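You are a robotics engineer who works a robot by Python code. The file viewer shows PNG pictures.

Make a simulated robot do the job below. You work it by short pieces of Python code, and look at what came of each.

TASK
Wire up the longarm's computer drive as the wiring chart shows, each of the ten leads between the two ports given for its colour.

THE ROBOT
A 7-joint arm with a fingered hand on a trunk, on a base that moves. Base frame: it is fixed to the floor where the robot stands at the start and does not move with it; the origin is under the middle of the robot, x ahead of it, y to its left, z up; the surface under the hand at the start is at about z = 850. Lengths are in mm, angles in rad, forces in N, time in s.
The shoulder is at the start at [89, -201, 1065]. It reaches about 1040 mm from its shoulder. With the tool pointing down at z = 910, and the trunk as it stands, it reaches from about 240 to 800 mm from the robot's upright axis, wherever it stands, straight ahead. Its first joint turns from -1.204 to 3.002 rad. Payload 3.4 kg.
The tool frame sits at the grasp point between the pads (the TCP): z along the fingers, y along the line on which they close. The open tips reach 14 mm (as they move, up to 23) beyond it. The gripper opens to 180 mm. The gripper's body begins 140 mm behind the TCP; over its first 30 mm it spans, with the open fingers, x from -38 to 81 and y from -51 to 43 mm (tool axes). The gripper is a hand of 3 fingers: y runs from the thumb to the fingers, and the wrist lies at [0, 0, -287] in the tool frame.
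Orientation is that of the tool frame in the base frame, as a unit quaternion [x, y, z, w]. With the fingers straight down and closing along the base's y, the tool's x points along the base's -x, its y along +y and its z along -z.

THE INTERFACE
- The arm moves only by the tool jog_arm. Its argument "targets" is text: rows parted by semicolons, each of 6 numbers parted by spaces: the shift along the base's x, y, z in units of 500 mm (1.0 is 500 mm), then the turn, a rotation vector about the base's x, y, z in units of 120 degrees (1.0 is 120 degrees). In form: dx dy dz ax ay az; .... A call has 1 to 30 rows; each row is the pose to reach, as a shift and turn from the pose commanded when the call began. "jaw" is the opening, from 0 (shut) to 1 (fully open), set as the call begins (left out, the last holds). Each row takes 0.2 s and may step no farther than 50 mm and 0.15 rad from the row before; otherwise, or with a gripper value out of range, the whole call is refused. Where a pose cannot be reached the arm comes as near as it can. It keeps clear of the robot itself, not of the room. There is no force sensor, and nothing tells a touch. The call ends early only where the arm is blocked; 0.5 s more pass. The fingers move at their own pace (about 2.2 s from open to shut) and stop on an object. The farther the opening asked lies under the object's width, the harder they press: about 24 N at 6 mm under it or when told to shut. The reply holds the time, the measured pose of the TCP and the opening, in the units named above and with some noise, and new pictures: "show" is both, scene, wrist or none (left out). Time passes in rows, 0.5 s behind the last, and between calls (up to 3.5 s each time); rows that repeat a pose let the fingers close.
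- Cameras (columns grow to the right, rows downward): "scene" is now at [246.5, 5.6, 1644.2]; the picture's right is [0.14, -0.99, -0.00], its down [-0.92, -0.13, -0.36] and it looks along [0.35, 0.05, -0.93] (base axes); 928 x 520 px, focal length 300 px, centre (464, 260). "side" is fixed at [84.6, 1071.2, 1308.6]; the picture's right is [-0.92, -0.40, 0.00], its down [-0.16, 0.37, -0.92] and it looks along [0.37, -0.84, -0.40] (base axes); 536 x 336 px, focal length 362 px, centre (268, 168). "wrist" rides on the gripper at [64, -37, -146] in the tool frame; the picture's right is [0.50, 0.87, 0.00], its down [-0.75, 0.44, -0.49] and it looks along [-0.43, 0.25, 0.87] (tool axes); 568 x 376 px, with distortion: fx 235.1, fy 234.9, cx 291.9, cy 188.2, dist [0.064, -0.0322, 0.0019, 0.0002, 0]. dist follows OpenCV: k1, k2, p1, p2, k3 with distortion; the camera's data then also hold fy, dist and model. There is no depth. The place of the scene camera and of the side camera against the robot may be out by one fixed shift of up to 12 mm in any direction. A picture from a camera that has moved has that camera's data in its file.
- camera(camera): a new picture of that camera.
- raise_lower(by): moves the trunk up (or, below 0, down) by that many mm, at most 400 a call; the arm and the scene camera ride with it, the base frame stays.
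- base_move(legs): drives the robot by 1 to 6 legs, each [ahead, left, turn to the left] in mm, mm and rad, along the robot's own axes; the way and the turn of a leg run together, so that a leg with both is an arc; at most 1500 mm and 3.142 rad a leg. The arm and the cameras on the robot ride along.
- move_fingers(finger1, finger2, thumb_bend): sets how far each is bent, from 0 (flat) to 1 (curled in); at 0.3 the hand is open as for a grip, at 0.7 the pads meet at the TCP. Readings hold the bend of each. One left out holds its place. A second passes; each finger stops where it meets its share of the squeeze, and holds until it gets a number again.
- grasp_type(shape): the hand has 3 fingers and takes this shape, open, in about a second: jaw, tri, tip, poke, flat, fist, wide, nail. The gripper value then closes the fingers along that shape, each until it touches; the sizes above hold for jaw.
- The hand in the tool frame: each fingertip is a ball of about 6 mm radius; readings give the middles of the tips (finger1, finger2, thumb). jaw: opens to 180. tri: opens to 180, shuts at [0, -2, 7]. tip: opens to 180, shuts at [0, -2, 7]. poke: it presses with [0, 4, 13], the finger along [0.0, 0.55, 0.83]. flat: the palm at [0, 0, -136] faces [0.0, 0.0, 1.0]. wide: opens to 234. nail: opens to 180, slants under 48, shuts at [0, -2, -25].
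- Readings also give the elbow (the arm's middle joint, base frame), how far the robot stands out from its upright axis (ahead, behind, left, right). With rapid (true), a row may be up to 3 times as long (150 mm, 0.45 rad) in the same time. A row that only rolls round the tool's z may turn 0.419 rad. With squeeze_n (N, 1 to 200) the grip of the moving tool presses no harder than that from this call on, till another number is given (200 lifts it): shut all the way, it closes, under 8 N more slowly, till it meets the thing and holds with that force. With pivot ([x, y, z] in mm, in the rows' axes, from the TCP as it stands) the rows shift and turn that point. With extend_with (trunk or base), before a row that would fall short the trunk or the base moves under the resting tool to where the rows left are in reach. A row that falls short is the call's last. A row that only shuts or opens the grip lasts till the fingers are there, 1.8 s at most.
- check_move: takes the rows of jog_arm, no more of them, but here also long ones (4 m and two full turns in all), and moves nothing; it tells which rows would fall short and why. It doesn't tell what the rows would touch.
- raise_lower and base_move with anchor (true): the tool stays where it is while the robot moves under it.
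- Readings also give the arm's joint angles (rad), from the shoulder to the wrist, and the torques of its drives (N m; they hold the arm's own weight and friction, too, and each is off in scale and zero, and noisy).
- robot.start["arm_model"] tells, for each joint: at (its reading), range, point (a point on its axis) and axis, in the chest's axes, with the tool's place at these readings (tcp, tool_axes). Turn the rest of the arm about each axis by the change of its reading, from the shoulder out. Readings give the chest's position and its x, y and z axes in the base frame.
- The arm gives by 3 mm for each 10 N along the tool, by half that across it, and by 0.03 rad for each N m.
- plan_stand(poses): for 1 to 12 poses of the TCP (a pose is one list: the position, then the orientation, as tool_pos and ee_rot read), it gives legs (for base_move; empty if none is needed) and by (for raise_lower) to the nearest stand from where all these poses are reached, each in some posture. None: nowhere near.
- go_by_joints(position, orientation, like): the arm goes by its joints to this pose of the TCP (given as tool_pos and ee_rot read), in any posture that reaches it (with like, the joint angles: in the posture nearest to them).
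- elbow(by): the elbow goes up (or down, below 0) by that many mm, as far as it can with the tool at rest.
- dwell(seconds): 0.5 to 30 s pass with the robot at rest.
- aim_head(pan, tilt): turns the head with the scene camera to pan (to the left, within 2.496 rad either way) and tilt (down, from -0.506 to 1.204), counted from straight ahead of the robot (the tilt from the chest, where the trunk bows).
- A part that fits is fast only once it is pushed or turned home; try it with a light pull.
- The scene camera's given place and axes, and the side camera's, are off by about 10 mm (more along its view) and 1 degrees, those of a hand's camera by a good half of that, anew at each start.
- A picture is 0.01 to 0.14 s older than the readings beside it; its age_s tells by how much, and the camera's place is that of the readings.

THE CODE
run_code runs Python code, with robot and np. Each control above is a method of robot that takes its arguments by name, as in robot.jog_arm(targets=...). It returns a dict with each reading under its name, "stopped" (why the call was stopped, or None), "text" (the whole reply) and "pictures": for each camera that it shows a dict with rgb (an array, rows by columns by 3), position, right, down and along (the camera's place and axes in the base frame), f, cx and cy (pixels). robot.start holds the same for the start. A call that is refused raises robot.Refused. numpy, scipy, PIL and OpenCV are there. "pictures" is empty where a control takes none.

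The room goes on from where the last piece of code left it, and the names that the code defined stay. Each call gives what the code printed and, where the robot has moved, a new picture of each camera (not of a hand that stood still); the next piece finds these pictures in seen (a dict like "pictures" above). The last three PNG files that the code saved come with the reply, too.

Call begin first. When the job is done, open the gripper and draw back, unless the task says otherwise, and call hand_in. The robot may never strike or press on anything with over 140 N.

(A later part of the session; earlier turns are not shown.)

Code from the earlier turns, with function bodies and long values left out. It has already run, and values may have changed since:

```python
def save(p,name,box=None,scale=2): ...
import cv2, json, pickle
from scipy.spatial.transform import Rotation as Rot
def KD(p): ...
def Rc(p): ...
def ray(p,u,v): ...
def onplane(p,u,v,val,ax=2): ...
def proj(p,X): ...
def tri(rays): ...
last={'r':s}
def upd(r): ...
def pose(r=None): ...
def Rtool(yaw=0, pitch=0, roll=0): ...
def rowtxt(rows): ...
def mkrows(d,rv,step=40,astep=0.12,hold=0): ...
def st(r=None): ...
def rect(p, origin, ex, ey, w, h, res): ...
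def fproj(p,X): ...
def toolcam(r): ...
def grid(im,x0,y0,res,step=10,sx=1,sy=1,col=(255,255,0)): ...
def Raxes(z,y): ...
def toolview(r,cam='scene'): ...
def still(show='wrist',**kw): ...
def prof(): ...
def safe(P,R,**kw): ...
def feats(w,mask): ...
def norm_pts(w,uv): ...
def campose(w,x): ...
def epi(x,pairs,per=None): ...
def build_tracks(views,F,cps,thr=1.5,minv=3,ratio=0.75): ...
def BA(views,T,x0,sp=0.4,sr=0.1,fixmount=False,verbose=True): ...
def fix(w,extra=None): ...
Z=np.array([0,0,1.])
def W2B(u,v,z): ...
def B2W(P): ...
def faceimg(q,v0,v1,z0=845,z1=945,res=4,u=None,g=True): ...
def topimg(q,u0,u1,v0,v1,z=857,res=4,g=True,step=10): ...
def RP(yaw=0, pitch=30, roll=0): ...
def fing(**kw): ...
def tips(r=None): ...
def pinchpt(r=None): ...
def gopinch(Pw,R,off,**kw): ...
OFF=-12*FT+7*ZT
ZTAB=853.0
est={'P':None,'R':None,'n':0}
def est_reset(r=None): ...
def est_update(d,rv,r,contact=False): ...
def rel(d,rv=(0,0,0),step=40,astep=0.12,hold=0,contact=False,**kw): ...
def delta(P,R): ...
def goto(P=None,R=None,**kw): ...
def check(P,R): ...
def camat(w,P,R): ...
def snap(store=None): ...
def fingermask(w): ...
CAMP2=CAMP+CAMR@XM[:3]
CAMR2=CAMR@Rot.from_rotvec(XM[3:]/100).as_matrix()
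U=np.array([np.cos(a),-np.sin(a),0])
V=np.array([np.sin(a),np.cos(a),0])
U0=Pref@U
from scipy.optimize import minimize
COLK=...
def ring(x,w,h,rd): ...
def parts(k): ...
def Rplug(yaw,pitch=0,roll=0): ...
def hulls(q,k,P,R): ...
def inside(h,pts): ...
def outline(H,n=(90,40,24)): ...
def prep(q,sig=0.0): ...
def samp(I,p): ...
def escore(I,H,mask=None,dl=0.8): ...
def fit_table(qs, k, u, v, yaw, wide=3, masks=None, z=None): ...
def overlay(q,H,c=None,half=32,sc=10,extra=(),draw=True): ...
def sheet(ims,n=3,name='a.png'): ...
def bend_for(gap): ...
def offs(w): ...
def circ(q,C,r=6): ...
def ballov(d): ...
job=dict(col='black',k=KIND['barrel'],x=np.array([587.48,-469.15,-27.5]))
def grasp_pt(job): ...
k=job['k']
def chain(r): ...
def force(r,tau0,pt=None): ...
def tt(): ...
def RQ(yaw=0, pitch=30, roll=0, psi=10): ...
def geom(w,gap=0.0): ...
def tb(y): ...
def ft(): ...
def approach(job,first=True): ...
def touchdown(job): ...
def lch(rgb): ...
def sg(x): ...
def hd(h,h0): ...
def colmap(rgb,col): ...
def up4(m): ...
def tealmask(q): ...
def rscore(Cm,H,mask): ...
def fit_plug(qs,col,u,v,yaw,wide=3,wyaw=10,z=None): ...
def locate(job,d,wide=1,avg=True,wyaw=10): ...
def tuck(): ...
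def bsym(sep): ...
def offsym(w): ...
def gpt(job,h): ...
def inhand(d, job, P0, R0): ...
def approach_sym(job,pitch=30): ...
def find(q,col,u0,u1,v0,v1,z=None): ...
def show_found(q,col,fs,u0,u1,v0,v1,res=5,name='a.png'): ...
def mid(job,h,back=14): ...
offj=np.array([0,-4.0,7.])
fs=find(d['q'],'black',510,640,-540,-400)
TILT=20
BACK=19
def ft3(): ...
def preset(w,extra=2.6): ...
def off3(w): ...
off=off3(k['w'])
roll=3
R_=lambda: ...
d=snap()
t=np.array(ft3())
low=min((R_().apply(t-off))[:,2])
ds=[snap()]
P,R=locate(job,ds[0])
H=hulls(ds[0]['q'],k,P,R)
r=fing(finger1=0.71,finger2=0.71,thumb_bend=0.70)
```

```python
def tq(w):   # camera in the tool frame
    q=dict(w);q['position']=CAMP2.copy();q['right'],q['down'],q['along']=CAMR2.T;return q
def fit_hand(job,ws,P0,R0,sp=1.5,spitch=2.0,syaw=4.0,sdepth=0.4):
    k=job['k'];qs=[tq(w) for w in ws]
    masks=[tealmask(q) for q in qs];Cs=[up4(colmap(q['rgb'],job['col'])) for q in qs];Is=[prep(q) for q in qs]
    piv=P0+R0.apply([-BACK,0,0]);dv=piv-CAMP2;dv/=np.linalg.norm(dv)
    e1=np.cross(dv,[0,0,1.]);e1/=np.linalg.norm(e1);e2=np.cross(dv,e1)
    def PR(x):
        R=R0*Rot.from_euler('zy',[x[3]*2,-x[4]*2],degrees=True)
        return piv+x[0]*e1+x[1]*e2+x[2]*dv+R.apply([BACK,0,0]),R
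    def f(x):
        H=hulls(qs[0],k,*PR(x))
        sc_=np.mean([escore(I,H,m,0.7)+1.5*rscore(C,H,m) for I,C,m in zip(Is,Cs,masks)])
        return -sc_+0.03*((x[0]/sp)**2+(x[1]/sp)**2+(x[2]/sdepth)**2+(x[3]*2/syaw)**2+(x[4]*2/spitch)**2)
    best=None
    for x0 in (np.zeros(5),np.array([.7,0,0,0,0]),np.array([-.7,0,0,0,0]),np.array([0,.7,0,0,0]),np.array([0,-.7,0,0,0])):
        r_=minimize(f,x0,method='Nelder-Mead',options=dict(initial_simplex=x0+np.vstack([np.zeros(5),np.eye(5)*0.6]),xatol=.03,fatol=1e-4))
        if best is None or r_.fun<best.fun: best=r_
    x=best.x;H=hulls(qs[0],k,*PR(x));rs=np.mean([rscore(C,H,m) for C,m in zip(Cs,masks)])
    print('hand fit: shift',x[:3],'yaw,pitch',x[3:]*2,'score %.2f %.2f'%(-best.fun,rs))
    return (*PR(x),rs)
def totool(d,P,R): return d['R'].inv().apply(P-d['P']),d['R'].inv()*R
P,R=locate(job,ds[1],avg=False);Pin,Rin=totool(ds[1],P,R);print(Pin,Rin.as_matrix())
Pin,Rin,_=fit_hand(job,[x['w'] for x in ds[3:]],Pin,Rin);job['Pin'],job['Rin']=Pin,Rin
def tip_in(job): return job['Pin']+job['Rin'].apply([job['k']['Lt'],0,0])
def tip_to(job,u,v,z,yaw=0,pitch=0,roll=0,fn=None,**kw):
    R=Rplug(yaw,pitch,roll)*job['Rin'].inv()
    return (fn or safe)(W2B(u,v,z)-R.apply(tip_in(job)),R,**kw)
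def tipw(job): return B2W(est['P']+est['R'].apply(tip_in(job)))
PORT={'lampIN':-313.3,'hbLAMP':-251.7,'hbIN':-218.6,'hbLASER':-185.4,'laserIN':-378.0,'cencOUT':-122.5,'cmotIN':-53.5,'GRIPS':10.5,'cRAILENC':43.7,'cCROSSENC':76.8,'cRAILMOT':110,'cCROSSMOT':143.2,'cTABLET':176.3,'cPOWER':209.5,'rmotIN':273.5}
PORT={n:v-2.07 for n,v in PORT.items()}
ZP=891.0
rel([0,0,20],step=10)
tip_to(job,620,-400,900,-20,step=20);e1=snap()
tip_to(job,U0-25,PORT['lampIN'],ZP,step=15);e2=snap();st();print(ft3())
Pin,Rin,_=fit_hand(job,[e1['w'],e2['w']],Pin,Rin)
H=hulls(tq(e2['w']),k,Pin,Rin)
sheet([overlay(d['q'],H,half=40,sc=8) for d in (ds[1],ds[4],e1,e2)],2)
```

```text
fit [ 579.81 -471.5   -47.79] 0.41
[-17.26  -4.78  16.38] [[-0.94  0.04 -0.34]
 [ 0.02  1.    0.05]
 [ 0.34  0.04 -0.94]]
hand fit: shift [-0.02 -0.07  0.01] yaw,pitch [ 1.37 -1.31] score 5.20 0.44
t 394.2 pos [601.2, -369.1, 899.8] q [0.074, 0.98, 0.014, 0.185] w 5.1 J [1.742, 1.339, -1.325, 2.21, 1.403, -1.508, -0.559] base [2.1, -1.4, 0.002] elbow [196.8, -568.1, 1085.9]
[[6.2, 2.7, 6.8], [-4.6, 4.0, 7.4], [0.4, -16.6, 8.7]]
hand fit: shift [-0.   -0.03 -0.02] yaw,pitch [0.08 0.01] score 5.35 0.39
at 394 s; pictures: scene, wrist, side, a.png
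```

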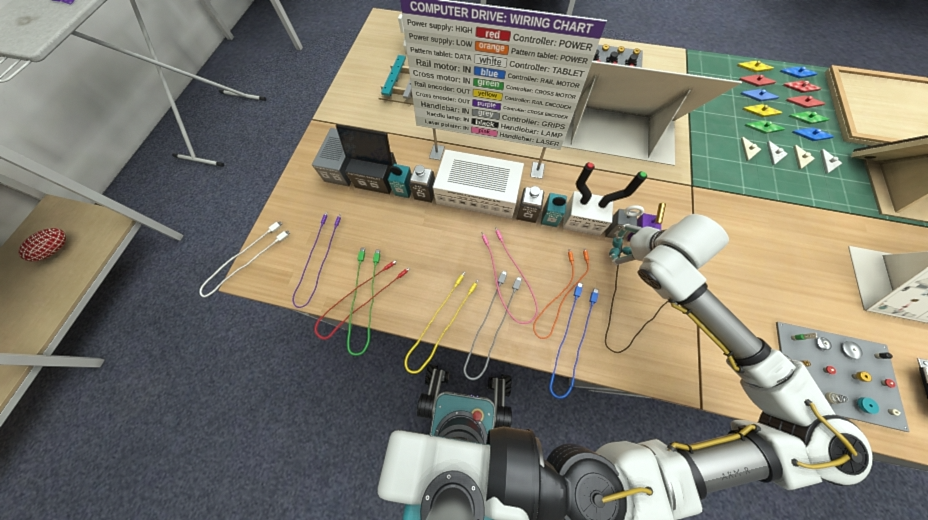

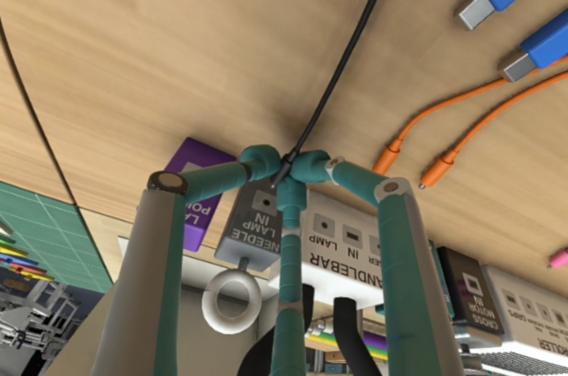

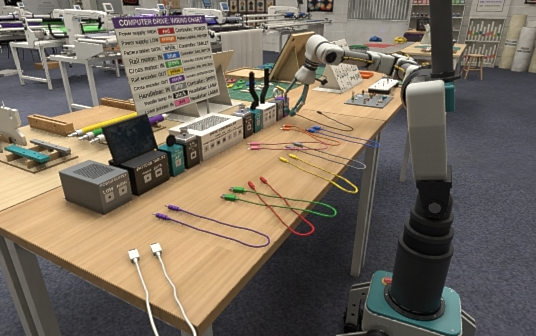

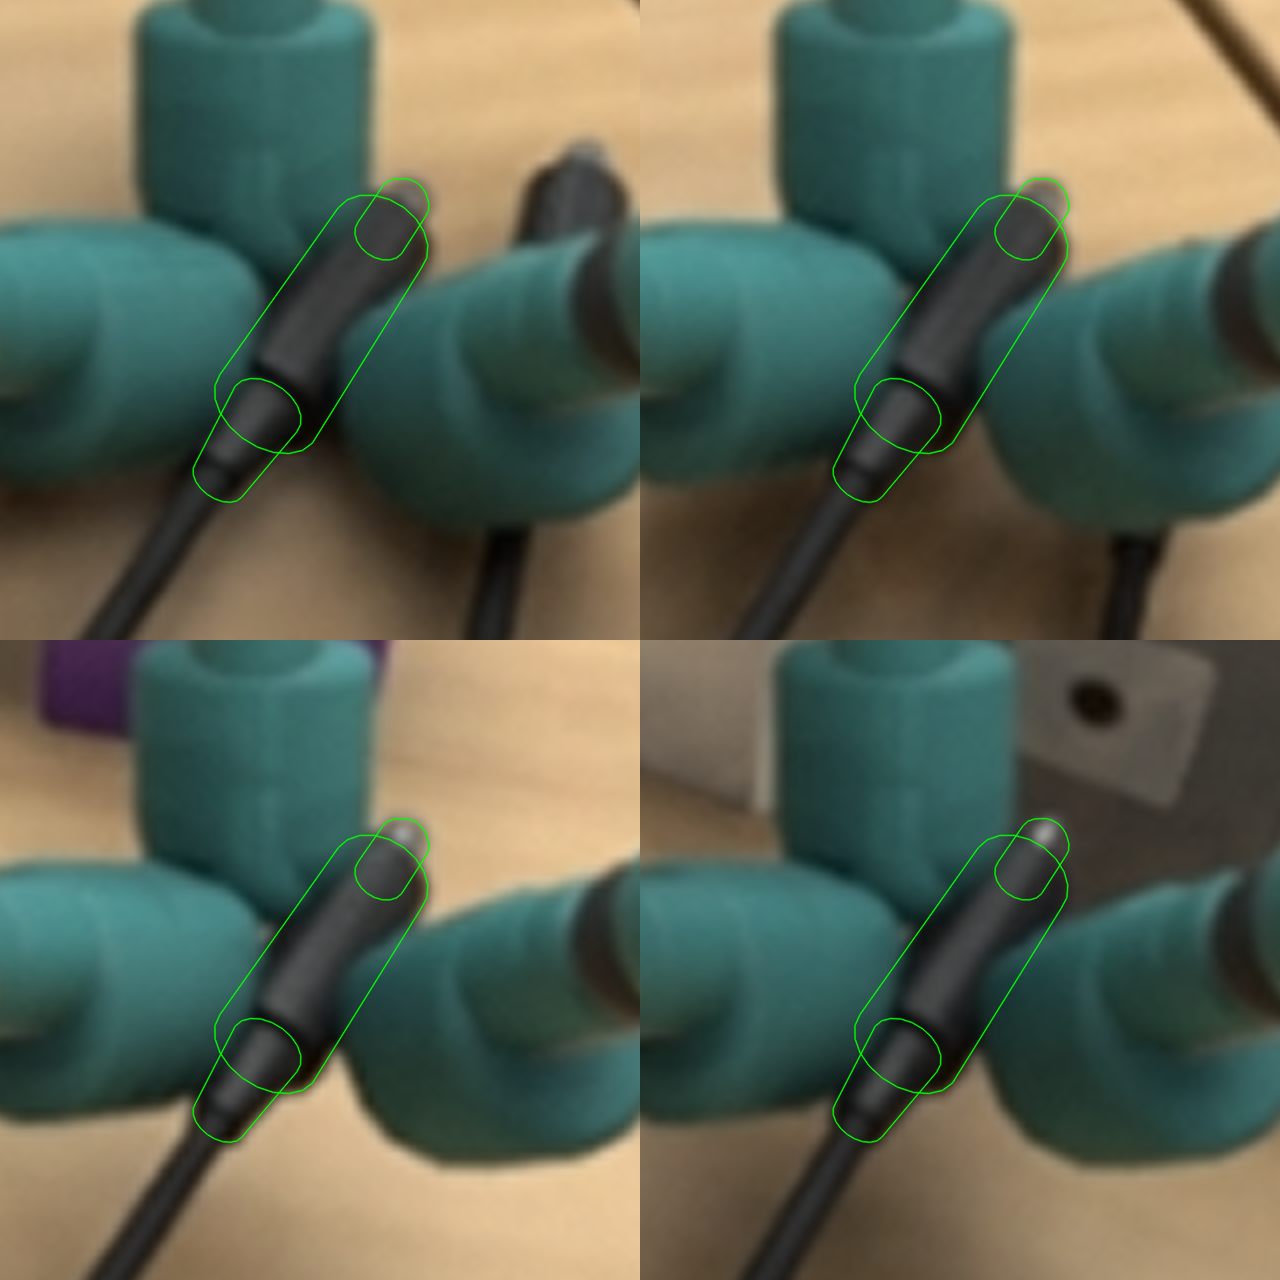

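```python
HOLE={'barrel':(6.5,6.5),'jack':(4.3,4.3),'usb':(13.2,5.6),'rj':(13.0,9.0)}
def patch(q,v,z,hw=20,hh=18,res=6): return rect(q,W2B(U0,v+hw,z+hh),-V,-Z,2*hw,2*hh,res)
def port_hole(q,v,z,kind,srch=5):
    res=6;im=patch(q,v,z,res=res);g=cv2.cvtColor(im,cv2.COLOR_RGB2GRAY).astype(np.float32)
    w,h=HOLE[kind];T=np.zeros((int((h+5)*res)//2*2,int((w+5)*res)//2*2),np.float32)
    yy,xx=np.mgrid[:T.shape[0],:T.shape[1]];xx=(xx-(T.shape[1]-1)/2)/res;yy=(yy-(T.shape[0]-1)/2)/res
    T=sg((np.hypot(xx,yy)-w/2)/0.35) if kind in('barrel','jack') else sg(np.maximum(abs(xx)-w/2,abs(yy)-h/2)/0.35)
    m=cv2.matchTemplate(g,T.astype(np.float32),cv2.TM_CCOEFF_NORMED)
    cy,cx=(m.shape[0]-1)/2,(m.shape[1]-1)/2;yy,xx=np.mgrid[:m.shape[0],:m.shape[1]]
    mm=np.where(np.hypot(xx-cx,yy-cy)<srch*res,m,-1);j,i=np.unravel_index(mm.argmax(),m.shape)
    di=(m[j,i-1]-m[j,i+1])/(2*(m[j,i-1]-2*m[j,i]+m[j,i+1]));dj=(m[j-1,i]-m[j+1,i])/(2*(m[j-1,i]-2*m[j,i]+m[j+1,i]))
    return v-(i+di-cx)/res,z-(j+dj-cy)/res,float(m[j,i])
def holeov(q,v,z,kind):
    w,h=HOLE[kind];p=ring(0,w,h,kind in('barrel','jack'));pl=ring(0,24.3,20.6,False)
    return [(fproj(q,W2B(U0,v,z)+Rplug(0).apply(x)),(255,0,255)) for x in(p,pl)]
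def view(d,job,draw=True,half=30,sc=8):
    q=d['q'];H=inhand(d,job,job['Pin'],job['Rin']);c=H[1].mean(0)+[2,-6]
    ex=holeov(q,*job['port'],COLK[job['col']]) if 'port' in job else []
    return overlay(q,H,c=c,half=half,sc=sc,extra=ex,draw=draw)
job['Pin'],job['Rin']=Pin,Rin
hs=[port_hole(e2['q'],PORT['lampIN'],ZP,'barrel')];print(hs)
es=[e2]
for gap in (18,12,8):
    v,z=np.mean(hs,0)[:2]
    tip_to(job,U0-gap,v,z,step=4);e=snap();es.append(e);hs.append(port_hole(e['q'],v,z,'barrel'));print(gap,np.array(hs[-1]),tipw(job))
job['port']=tuple(np.mean(hs[1:3],0)[:2])
for gap in (4,2):
    tip_to(job,U0-gap,*job['port'],step=2);e=snap();es.append(e);print(gap,tipw(job),last['r']['joint torques'])
sheet([view(e,job) for e in es],3)
```

```text
[(np.float64(-311.32473656555015), np.float64(890.9734178508321), 0.982175350189209)]
18 [-310.51  890.26    0.97] [ 670.68 -311.43  891.02]
12 [-310.93  891.14    0.96] [ 676.73 -310.91  890.68]
8 [-310.87  890.57    0.92] [ 681.   -310.88  890.89]
4 [ 684.72 -310.59  890.66] [14.98, 1.74, 8.37, -0.11, -1.39, 0.1, -0.04]
2 [ 686.89 -310.82  890.73] [15.5, 1.99, 8.45, -0.29, -1.41, 0.13, -0.03]
at 400 s; pictures: scene, wrist, side, a.png
```

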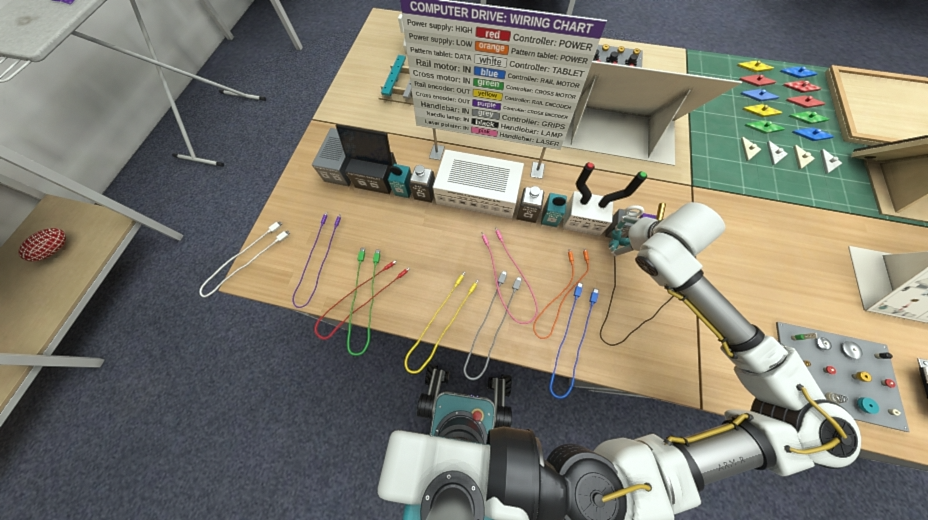

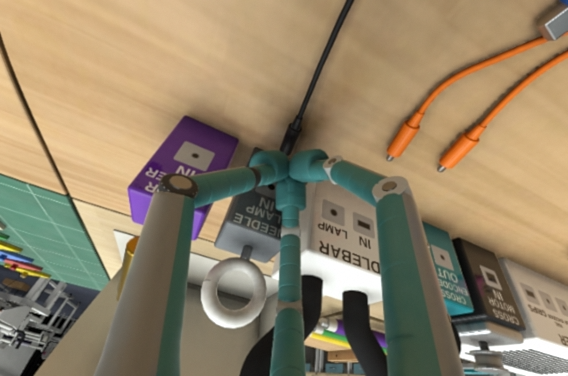

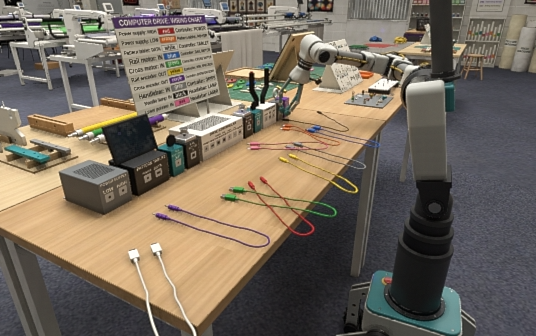

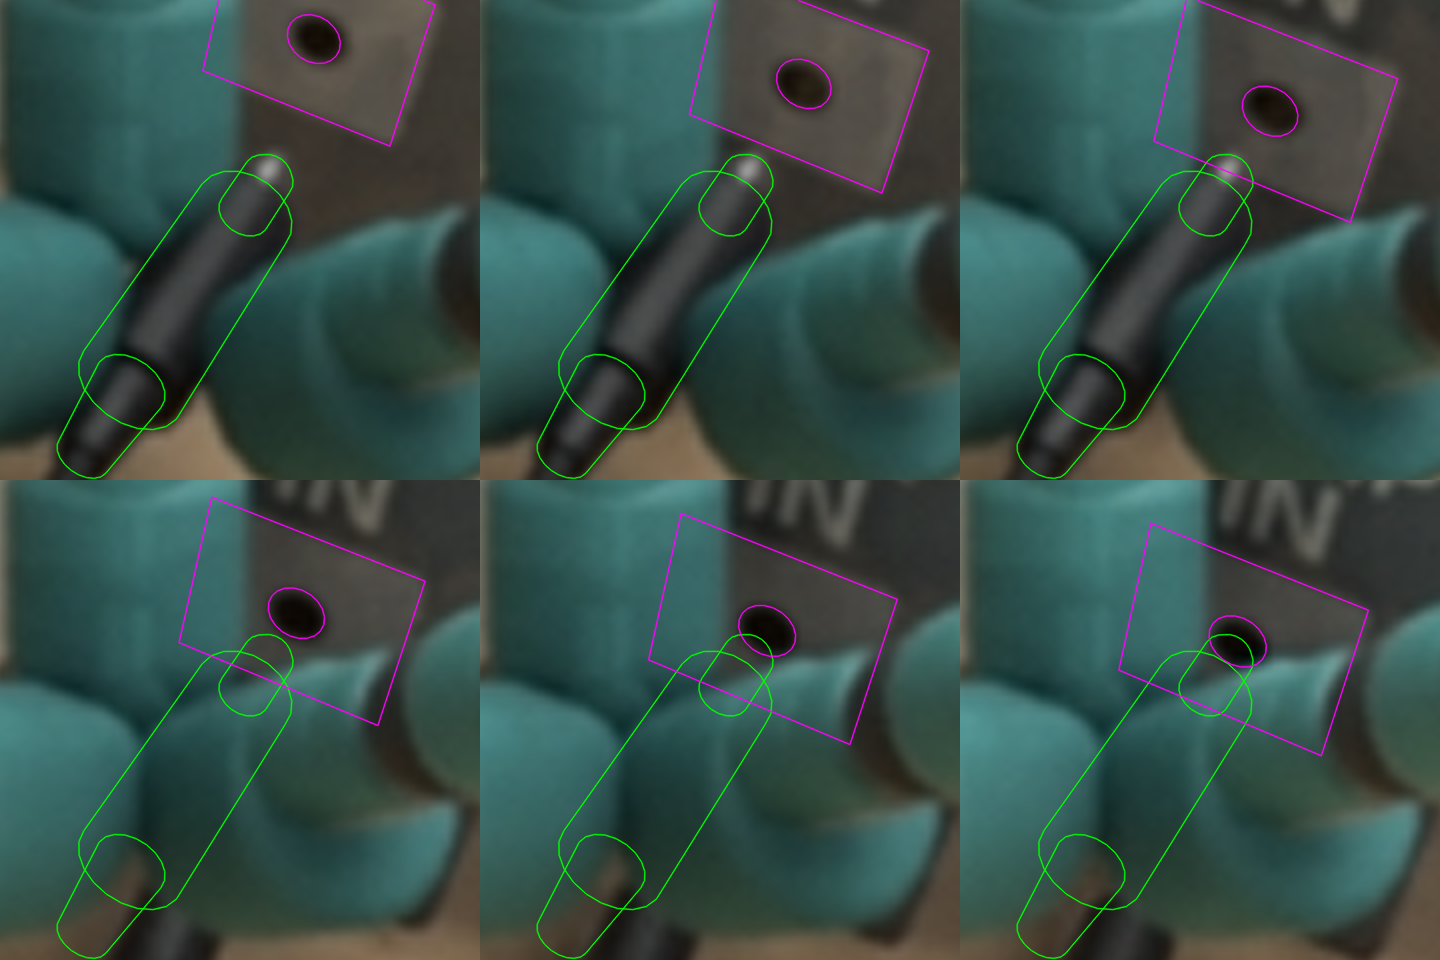

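```python
for e in [ds[1],ds[2],ds[3],ds[4],e1]+es: print(e['r']['time'],e['r']['fingertips'],e['r']['bend'],e['r']['joint torques'])
rel(-U*40);rel([0,0,30])
sheet([view(e,job,draw=False,half=34,sc=7) for e in [ds[3],ds[4],e1]+es[:3]],3)
A=[e['w']['rgb'].astype(float) for e in (ds[3],ds[4],e1,es[0],es[1],es[2])]
```

```text
381.2 [[4.8, 4.3, 7.2], [-4.6, 3.2, 7.1], [0.4, -16.6, 8.7]] [0.7, 0.7, 0.67] [10.08, 2.91, 8.01, 0.17, -1.17, 0.02, -0.03]
382.2 [[4.8, 4.3, 7.2], [-4.6, 4.0, 7.4], [0.4, -16.6, 8.7]] [0.7, 0.7, 0.67] [11.16, 3.48, 8.47, -0.14, -1.41, -0.08, -0.07]
383.3 [[6.2, 2.7, 6.8], [-4.6, 4.0, 7.4], [0.4, -16.6, 8.7]] [0.7, 0.7, 0.67] [11.08, 2.39, 8.24, -0.19, -1.46, -0.11, -0.03]
389.6 [[6.2, 2.7, 6.8], [-4.6, 4.0, 7.4], [0.4, -16.6, 8.7]] [0.7, 0.7, 0.67] [10.81, 2.67, 8.26, -0.22, -1.44, -0.06, -0.06]
392.2 [[6.2, 2.7, 6.8], [-4.6, 4.0, 7.4], [0.4, -16.6, 8.7]] [0.7, 0.7, 0.67] [10.94, 2.99, 7.99, -0.91, -1.36, 0.08, -0.02]
394.2 [[6.2, 2.7, 6.8], [-4.6, 4.0, 7.4], [0.4, -16.6, 8.7]] [0.7, 0.7, 0.67] [14.19, 2.54, 8.24, -0.2, -1.39, 0.18, -0.08]
395.5 [[6.2, 2.7, 6.8], [-4.6, 4.0, 7.4], [0.4, -16.6, 8.7]] [0.7, 0.7, 0.67] [14.25, 1.66, 8.22, -0.36, -1.45, 0.14, -0.03]
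396.6 [[6.2, 2.7, 6.8], [-4.6, 4.0, 7.4], [0.4, -16.6, 8.7]] [0.7, 0.7, 0.67] [14.37, 2.28, 8.38, 0.03, -1.46, 0.14, -0.03]
398.3 [[5.2, 2.0, 6.8], [-4.9, 3.3, 6.9], [-0.1, -7.5, 8.2]] [0.7, 0.7, 0.7] [14.71, 2.24, 8.45, -0.06, -1.35, 0.11, -0.04]
399.4 [[5.2, 2.0, 6.8], [-4.9, 3.3, 6.9], [-0.1, -7.5, 8.2]] [0.7, 0.7, 0.7] [14.98, 1.74, 8.37, -0.11, -1.39, 0.1, -0.04]
400.4 [[5.2, 2.0, 6.8], [-4.9, 3.3, 6.9], [-0.1, -7.5, 8.2]] [0.7, 0.7, 0.7] [15.5, 1.99, 8.45, -0.29, -1.41, 0.13, -0.03]
at 402 s; pictures: scene, wrist, side, a.png
```

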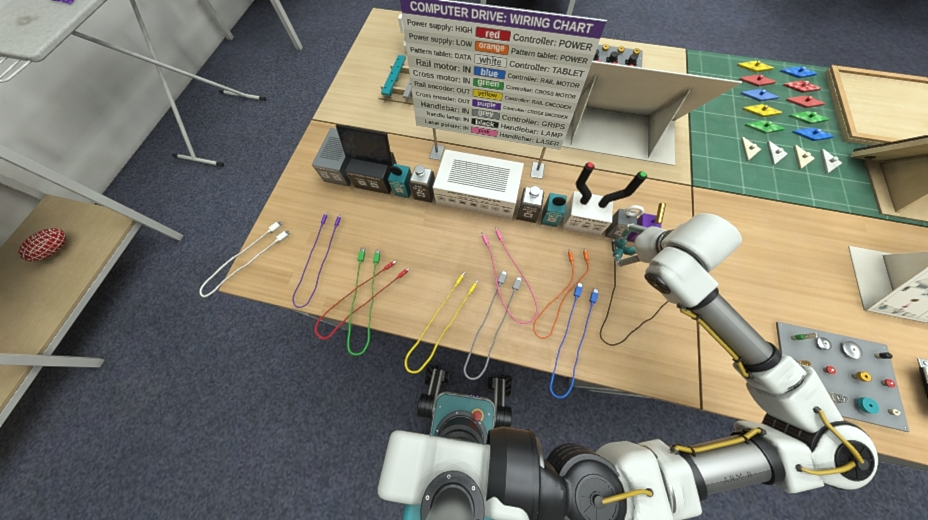

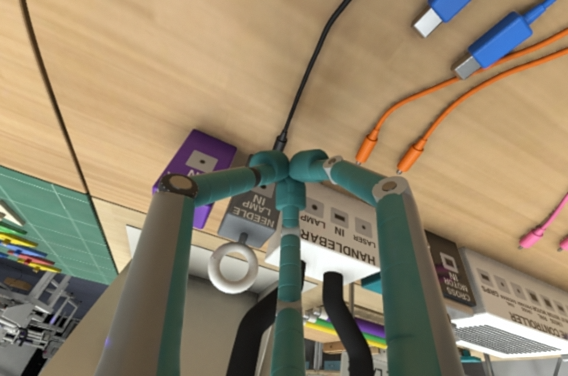

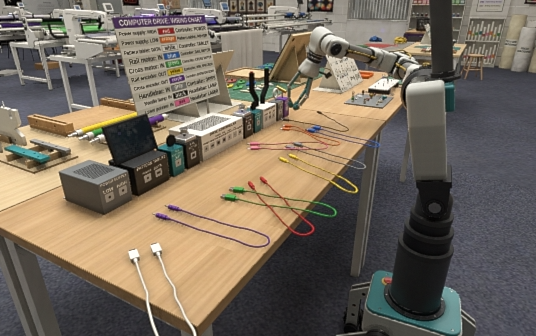

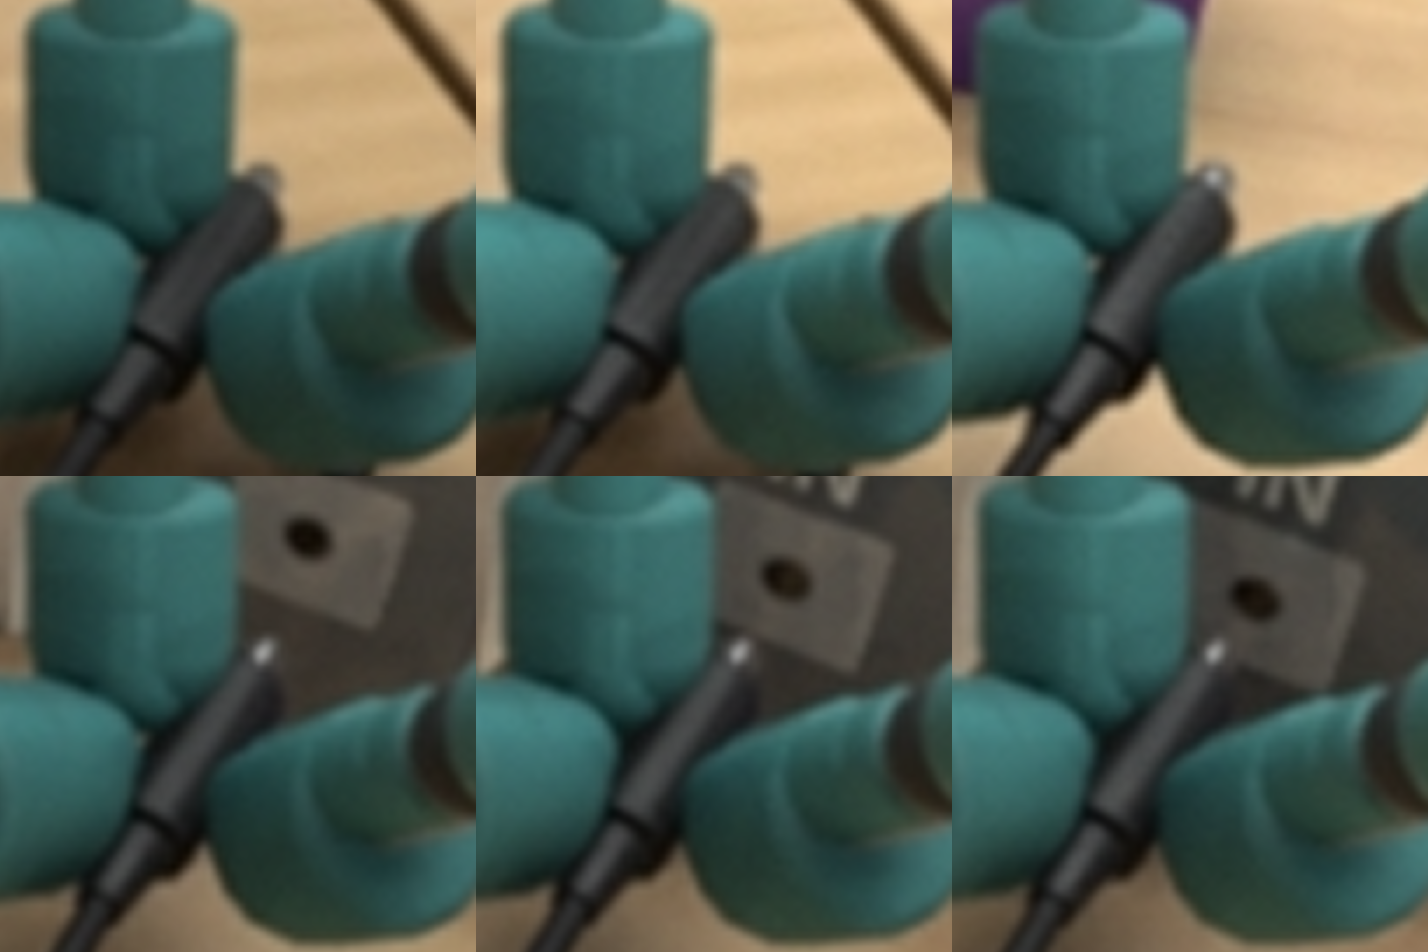

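```python
still('none',squeeze_n=200)
fing(finger1=0.55,finger2=0.55,thumb_bend=0.55)
gopinch(W2B(625,-315,900),RP(0,10),OFF);d=snap()
fs=find(d['q'],'black',590,688,-380,-250);show_found(d['q'],'black',fs,570,700,-380,-250);
```

```text
black [ 662.2  -313.71    6.27] 0.7
at 406 s; pictures: scene, wrist, side, a.png
```

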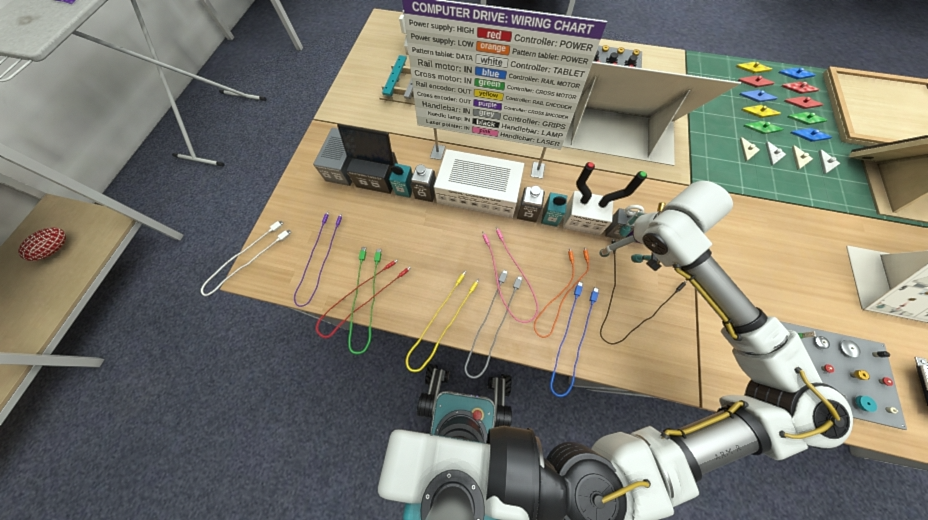

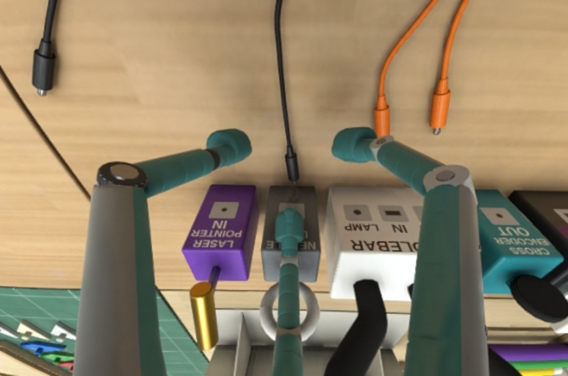

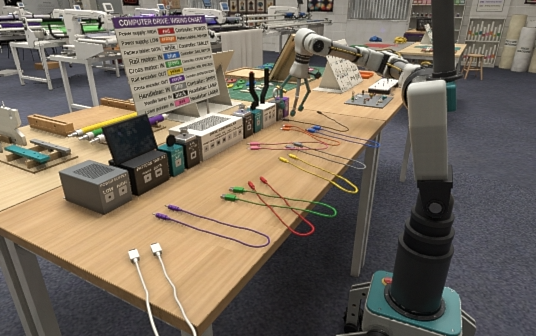

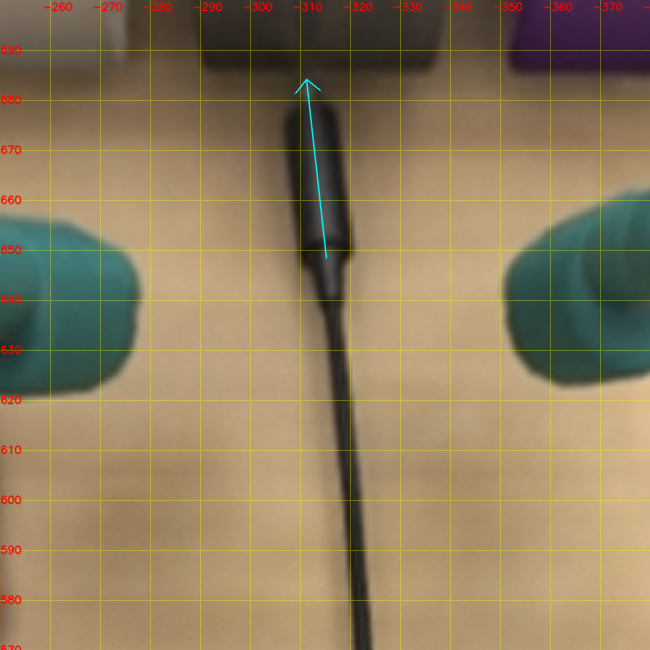

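```python
job['x']=fs[0][0];job.pop('port',None)
def preset(w,extra=2.6):
    yt=3.8-(w+10)-extra
    still('none',squeeze_n=200)
    fing(finger1=0.66,finger2=0.66,thumb_bend=tb(yt-5));fing(finger1=0.698,finger2=0.698,thumb_bend=tb(yt));still('none');print('preset',ft3())
def pick(job,tilt=18,roll=4,sq=7,low_h=5.1,back=None,lift=True):
    k=job['k'];back=back or BACK
    off=off3(k['w']);R_=lambda:RQ(job['x'][2],tilt,roll,0)
    gopinch(mid(job,32,back),R_(),off);preset(k['w']);d=snap();locate(job,d,3,False)
    gopinch(mid(job,17,back),R_(),off,step=8);d=snap();locate(job,d,1)
    t=np.array([[6.2,3.6,7],[-6.2,3.6,7],[0,-19,7]]);low=min((R_().apply(t-off))[:,2])
    gopinch(mid(job,low_h+3-low,back),R_(),off,step=5)
    gopinch(mid(job,low_h-low,back),R_(),off,step=2,contact=True,squeeze_n=sq)
    ds=[snap()];PR=locate(job,ds[0],avg=False);job['Pin'],job['Rin']=totool(ds[0],*PR)
    r=fing(finger1=0.71,finger2=0.71,thumb_bend=0.70);upd(robot.dwell(seconds=1));ds.append(snap());print('shut',ft3(),last['r']['bend'])
    job['Pin']=job['Pin']+[0,1.1,0]
    job['Pin'],job['Rin'],_=fit_hand(job,[ds[1]['w']],job['Pin'],job['Rin'],spitch=0.5)
    if lift:
        rel([0,0,4],step=3,contact=True);rel([0,0,8],step=6,contact=True);ds.append(snap());print('lifted',ft3())
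    return ds
def held(job,d=None):
    d=d or snap();q=tq(d['w'])
    return rscore(up4(colmap(q['rgb'],job['col'])),hulls(q,job['k'],job['Pin'],job['Rin']),tealmask(q))
ds=pick(job)
rel(-U*40,step=10)
for i in range(12):
    rel(V*6*(-1)**i+U*5*(-1)**(i//2),step=4);upd(robot.dwell(seconds=1.5));d=snap();print(last['r']['time'],round(held(job,d),2),ft3())
    if i%4==3: ds.append(d)
    if ft3()[2][1]>-12: ds.append(d);break
sheet([view(e,job,half=34,sc=7) for e in ds],3)
```

```text
pose off the command by [2.22 0.17 1.03] [ 0.03  0.   -0.01]
preset [[8.0, 4.5, 8.1], [-40.4, 21.1, 9.7], [0.1, -19.9, 7.5]]
fit [ 657.88 -311.08    7.03] 0.72
  pose off the command by [ 2.46 -3.47 13.33] [ 0.03 -0.04 -0.02]
fit [ 660.94 -311.95    7.19] 0.73
  pose off the command by [-0.82 -2.78  3.5 ] [ 0.02 -0.03 -0.01]
fit [ 663.52 -310.42    7.01] 0.75
shut [[3.9, 1.9, 6.0], [-57.3, 15.6, 11.8], [0.3, -18.6, 7.8]] [0.71, 0.47, 0.65]
hand fit: shift [-2.11  2.26  0.06] yaw,pitch [-4.07 -0.28] score 4.34 0.57
lifted [[3.9, 1.9, 6.0], [-57.7, 15.9, 12.0], [-0.2, -18.3, 8.4]]
  pose off the command by [  6.     0.42 -13.9 ] [-0.03  0.09 -0.01]
  pose off the command by [-8.85 -3.7   0.9 ] [-0.  0. -0.]
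424.9 -0.32 [[3.9, 1.9, 6.0], [-88.9, 9.4, 8.1], [0.0, -16.8, 6.0]]
  pose off the command by [-1.91  6.45 -2.7 ] [-0.01 -0.03  0.02]
427.7 -0.01 [[3.9, 1.9, 6.0], [-87.9, 7.6, 9.1], [-0.3, -13.8, 6.4]]
  pose off the command by [ 4.01 -5.75  2.1 ] [-0.    0.   -0.01]
430.6 -0.23 [[2.4, 2.1, 4.9], [-80.8, 3.4, 11.3], [-0.5, -16.3, 5.9]]
  pose off the command by [-0.25  9.3  -2.2 ] [-0.04 -0.    0.04]
433.4 -0.0 [[1.7, 2.2, 4.7], [-84.2, 5.1, 10.0], [-1.2, -14.5, 4.4]]
  pose off the command by [-3.15 -3.4   0.3 ] [-0.   -0.   -0.01]
436.2 -0.06 [[3.7, 1.3, 5.5], [-79.8, 3.2, 11.3], [-0.2, -14.7, 6.1]]
439.0 0.02 [[1.3, 2.0, 5.9], [-76.6, 4.3, 10.9], [0.1, -13.2, 4.3]]
441.7 -0.03 [[2.0, 0.8, 5.0], [-79.1, 2.9, 11.6], [0.1, -15.2, 6.4]]
444.5 -0.03 [[1.5, 1.5, 5.7], [-80.0, 4.4, 10.8], [0.4, -12.8, 5.0]]
447.2 0.0 [[2.0, 1.3, 4.8], [-78.2, 2.1, 10.7], [0.8, -14.1, 4.3]]
450.0 -0.0 [[1.6, 1.7, 4.6], [-76.5, 4.4, 11.6], [0.4, -13.6, 5.2]]
452.8 0.03 [[2.8, 2.1, 6.1], [-77.6, 0.8, 11.1], [0.2, -14.2, 6.6]]
455.5 -0.22 [[2.0, 2.2, 5.2], [-79.8, 4.0, 10.6], [0.5, -11.2, 6.5]]
at 456 s; pictures: scene, wrist, side, a.png
```

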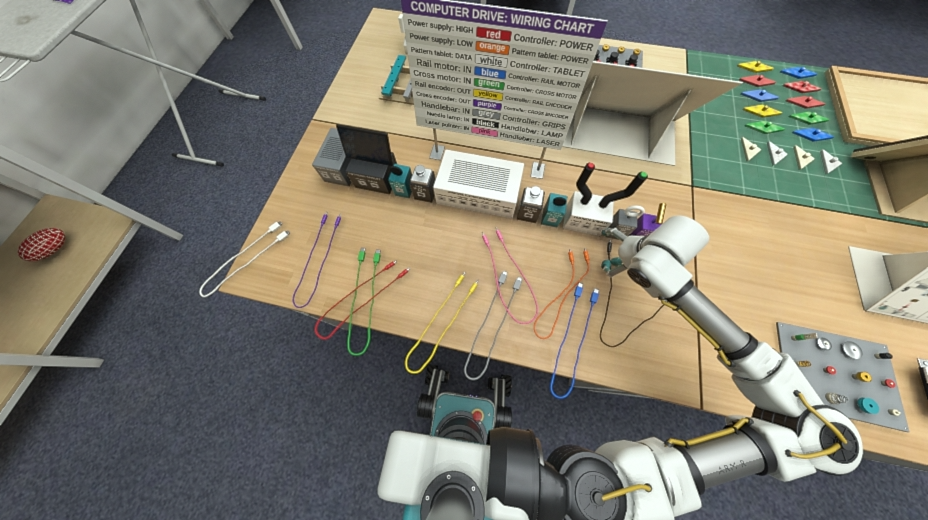

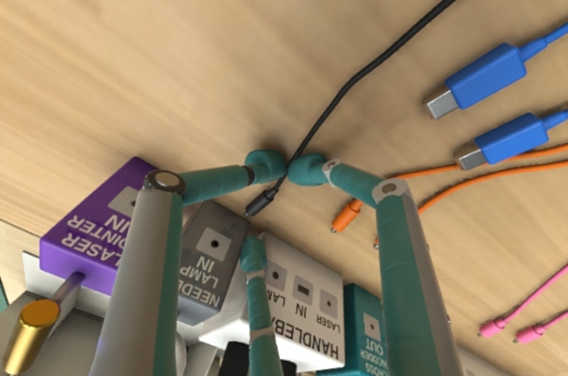

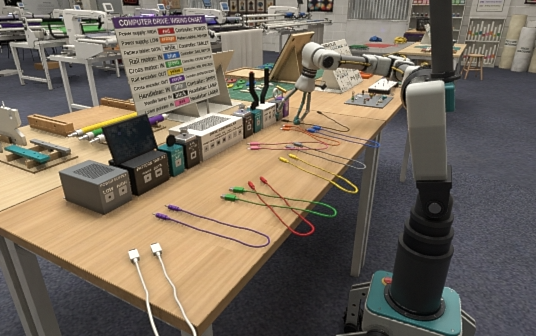

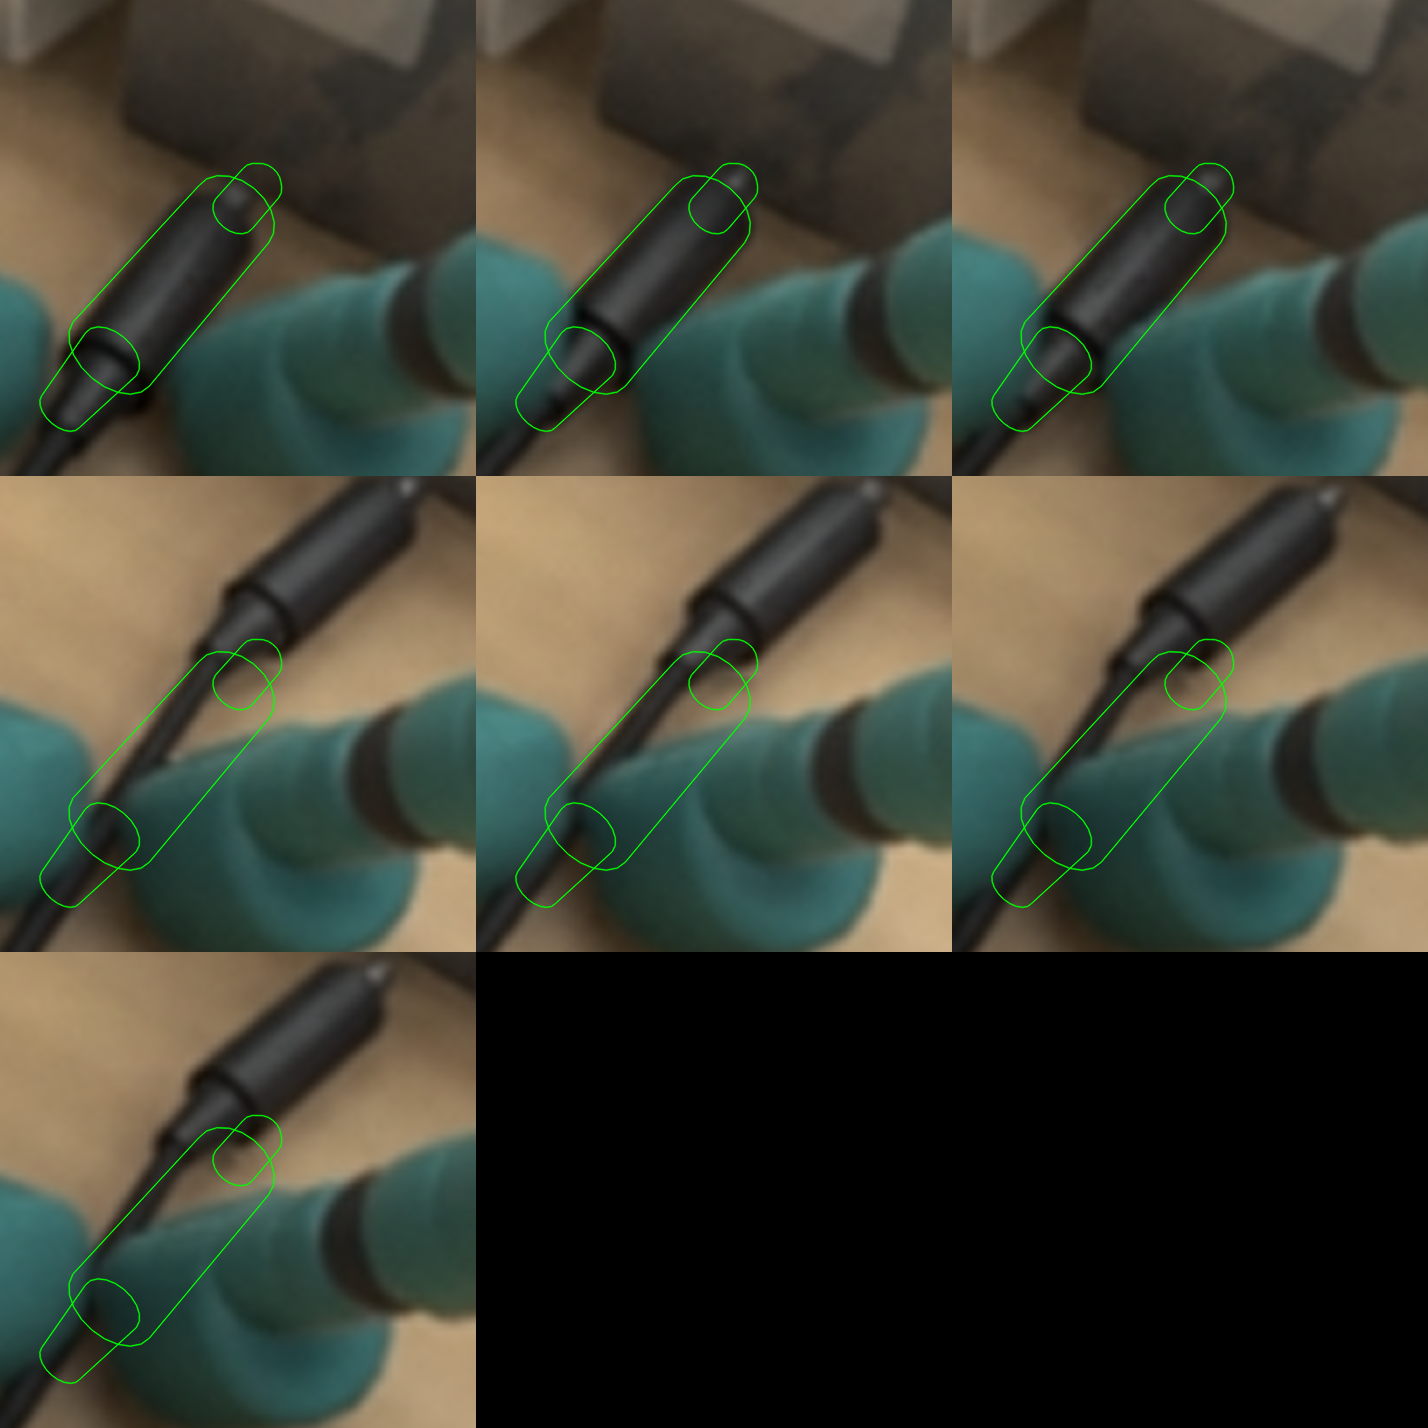

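```python
r=still('both');print(r['text'])
P,R=pose();print(B2W(P+R.apply(np.array(r['fingertips']))))
print('free torques were',es[0]['r']['joint torques'])
print(force(r,np.array(es[0]['r']['joint torques']),P+R.apply(r['fingertips'][1])))
save(r['pictures']['wrist']['rgb'][::-1,::-1],'a.png',(180,0,440,260),5)
save(r['pictures']['scene'],'b.png',(540,160,740,320),6)
```

```text
time: 455.8
tool_pos: [577.8, -355.4, 862.9]
ee_rot: [-0.033, 0.992, -0.001, 0.122]
width: 0.0
shape: fingers
bend: [0.71, 0.41, 0.66]
fingertips: [[2.0, 2.2, 5.2], [-79.8, 4.0, 10.6], [1.2, -10.0, 5.1]]
joint angles: [1.707, 1.309, -1.344, 2.203, 1.459, -1.553, -0.752]
joint torques: [11.25, 4.87, 5.84, -0.65, -0.66, -1.23, 0.11]
elbow: [210.5, -565.5, 1078.0]
joints allow a turn about the tool's z of: [3.665, -2.094]
trunk travel left (down, up): [-192.0, 351.0]
robot x, y, heading: [2.1, -1.4, 0.002]
stands out: [668.0, 255.0, 237.0, 644.0]
chest position: [64.0, -5.7, 1087.5]
chest axes: [[0.9785, 0.0009, -0.2063], [0.0, 1.0, 0.0042], [0.2063, -0.0041, 0.9785]]
head pan, tilt: [0.141, 1.201]
[[ 607.9  -296.96  857.35]
 [ 687.23 -282.16  871.88]
 [ 610.59 -308.88  857.76]]
free torques were [14.19, 2.54, 8.24, -0.2, -1.39, 0.18, -0.08]
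[2.51 2.69 3.59]
at 456 s; pictures: scene, wrist, side, a.png, b.png
```

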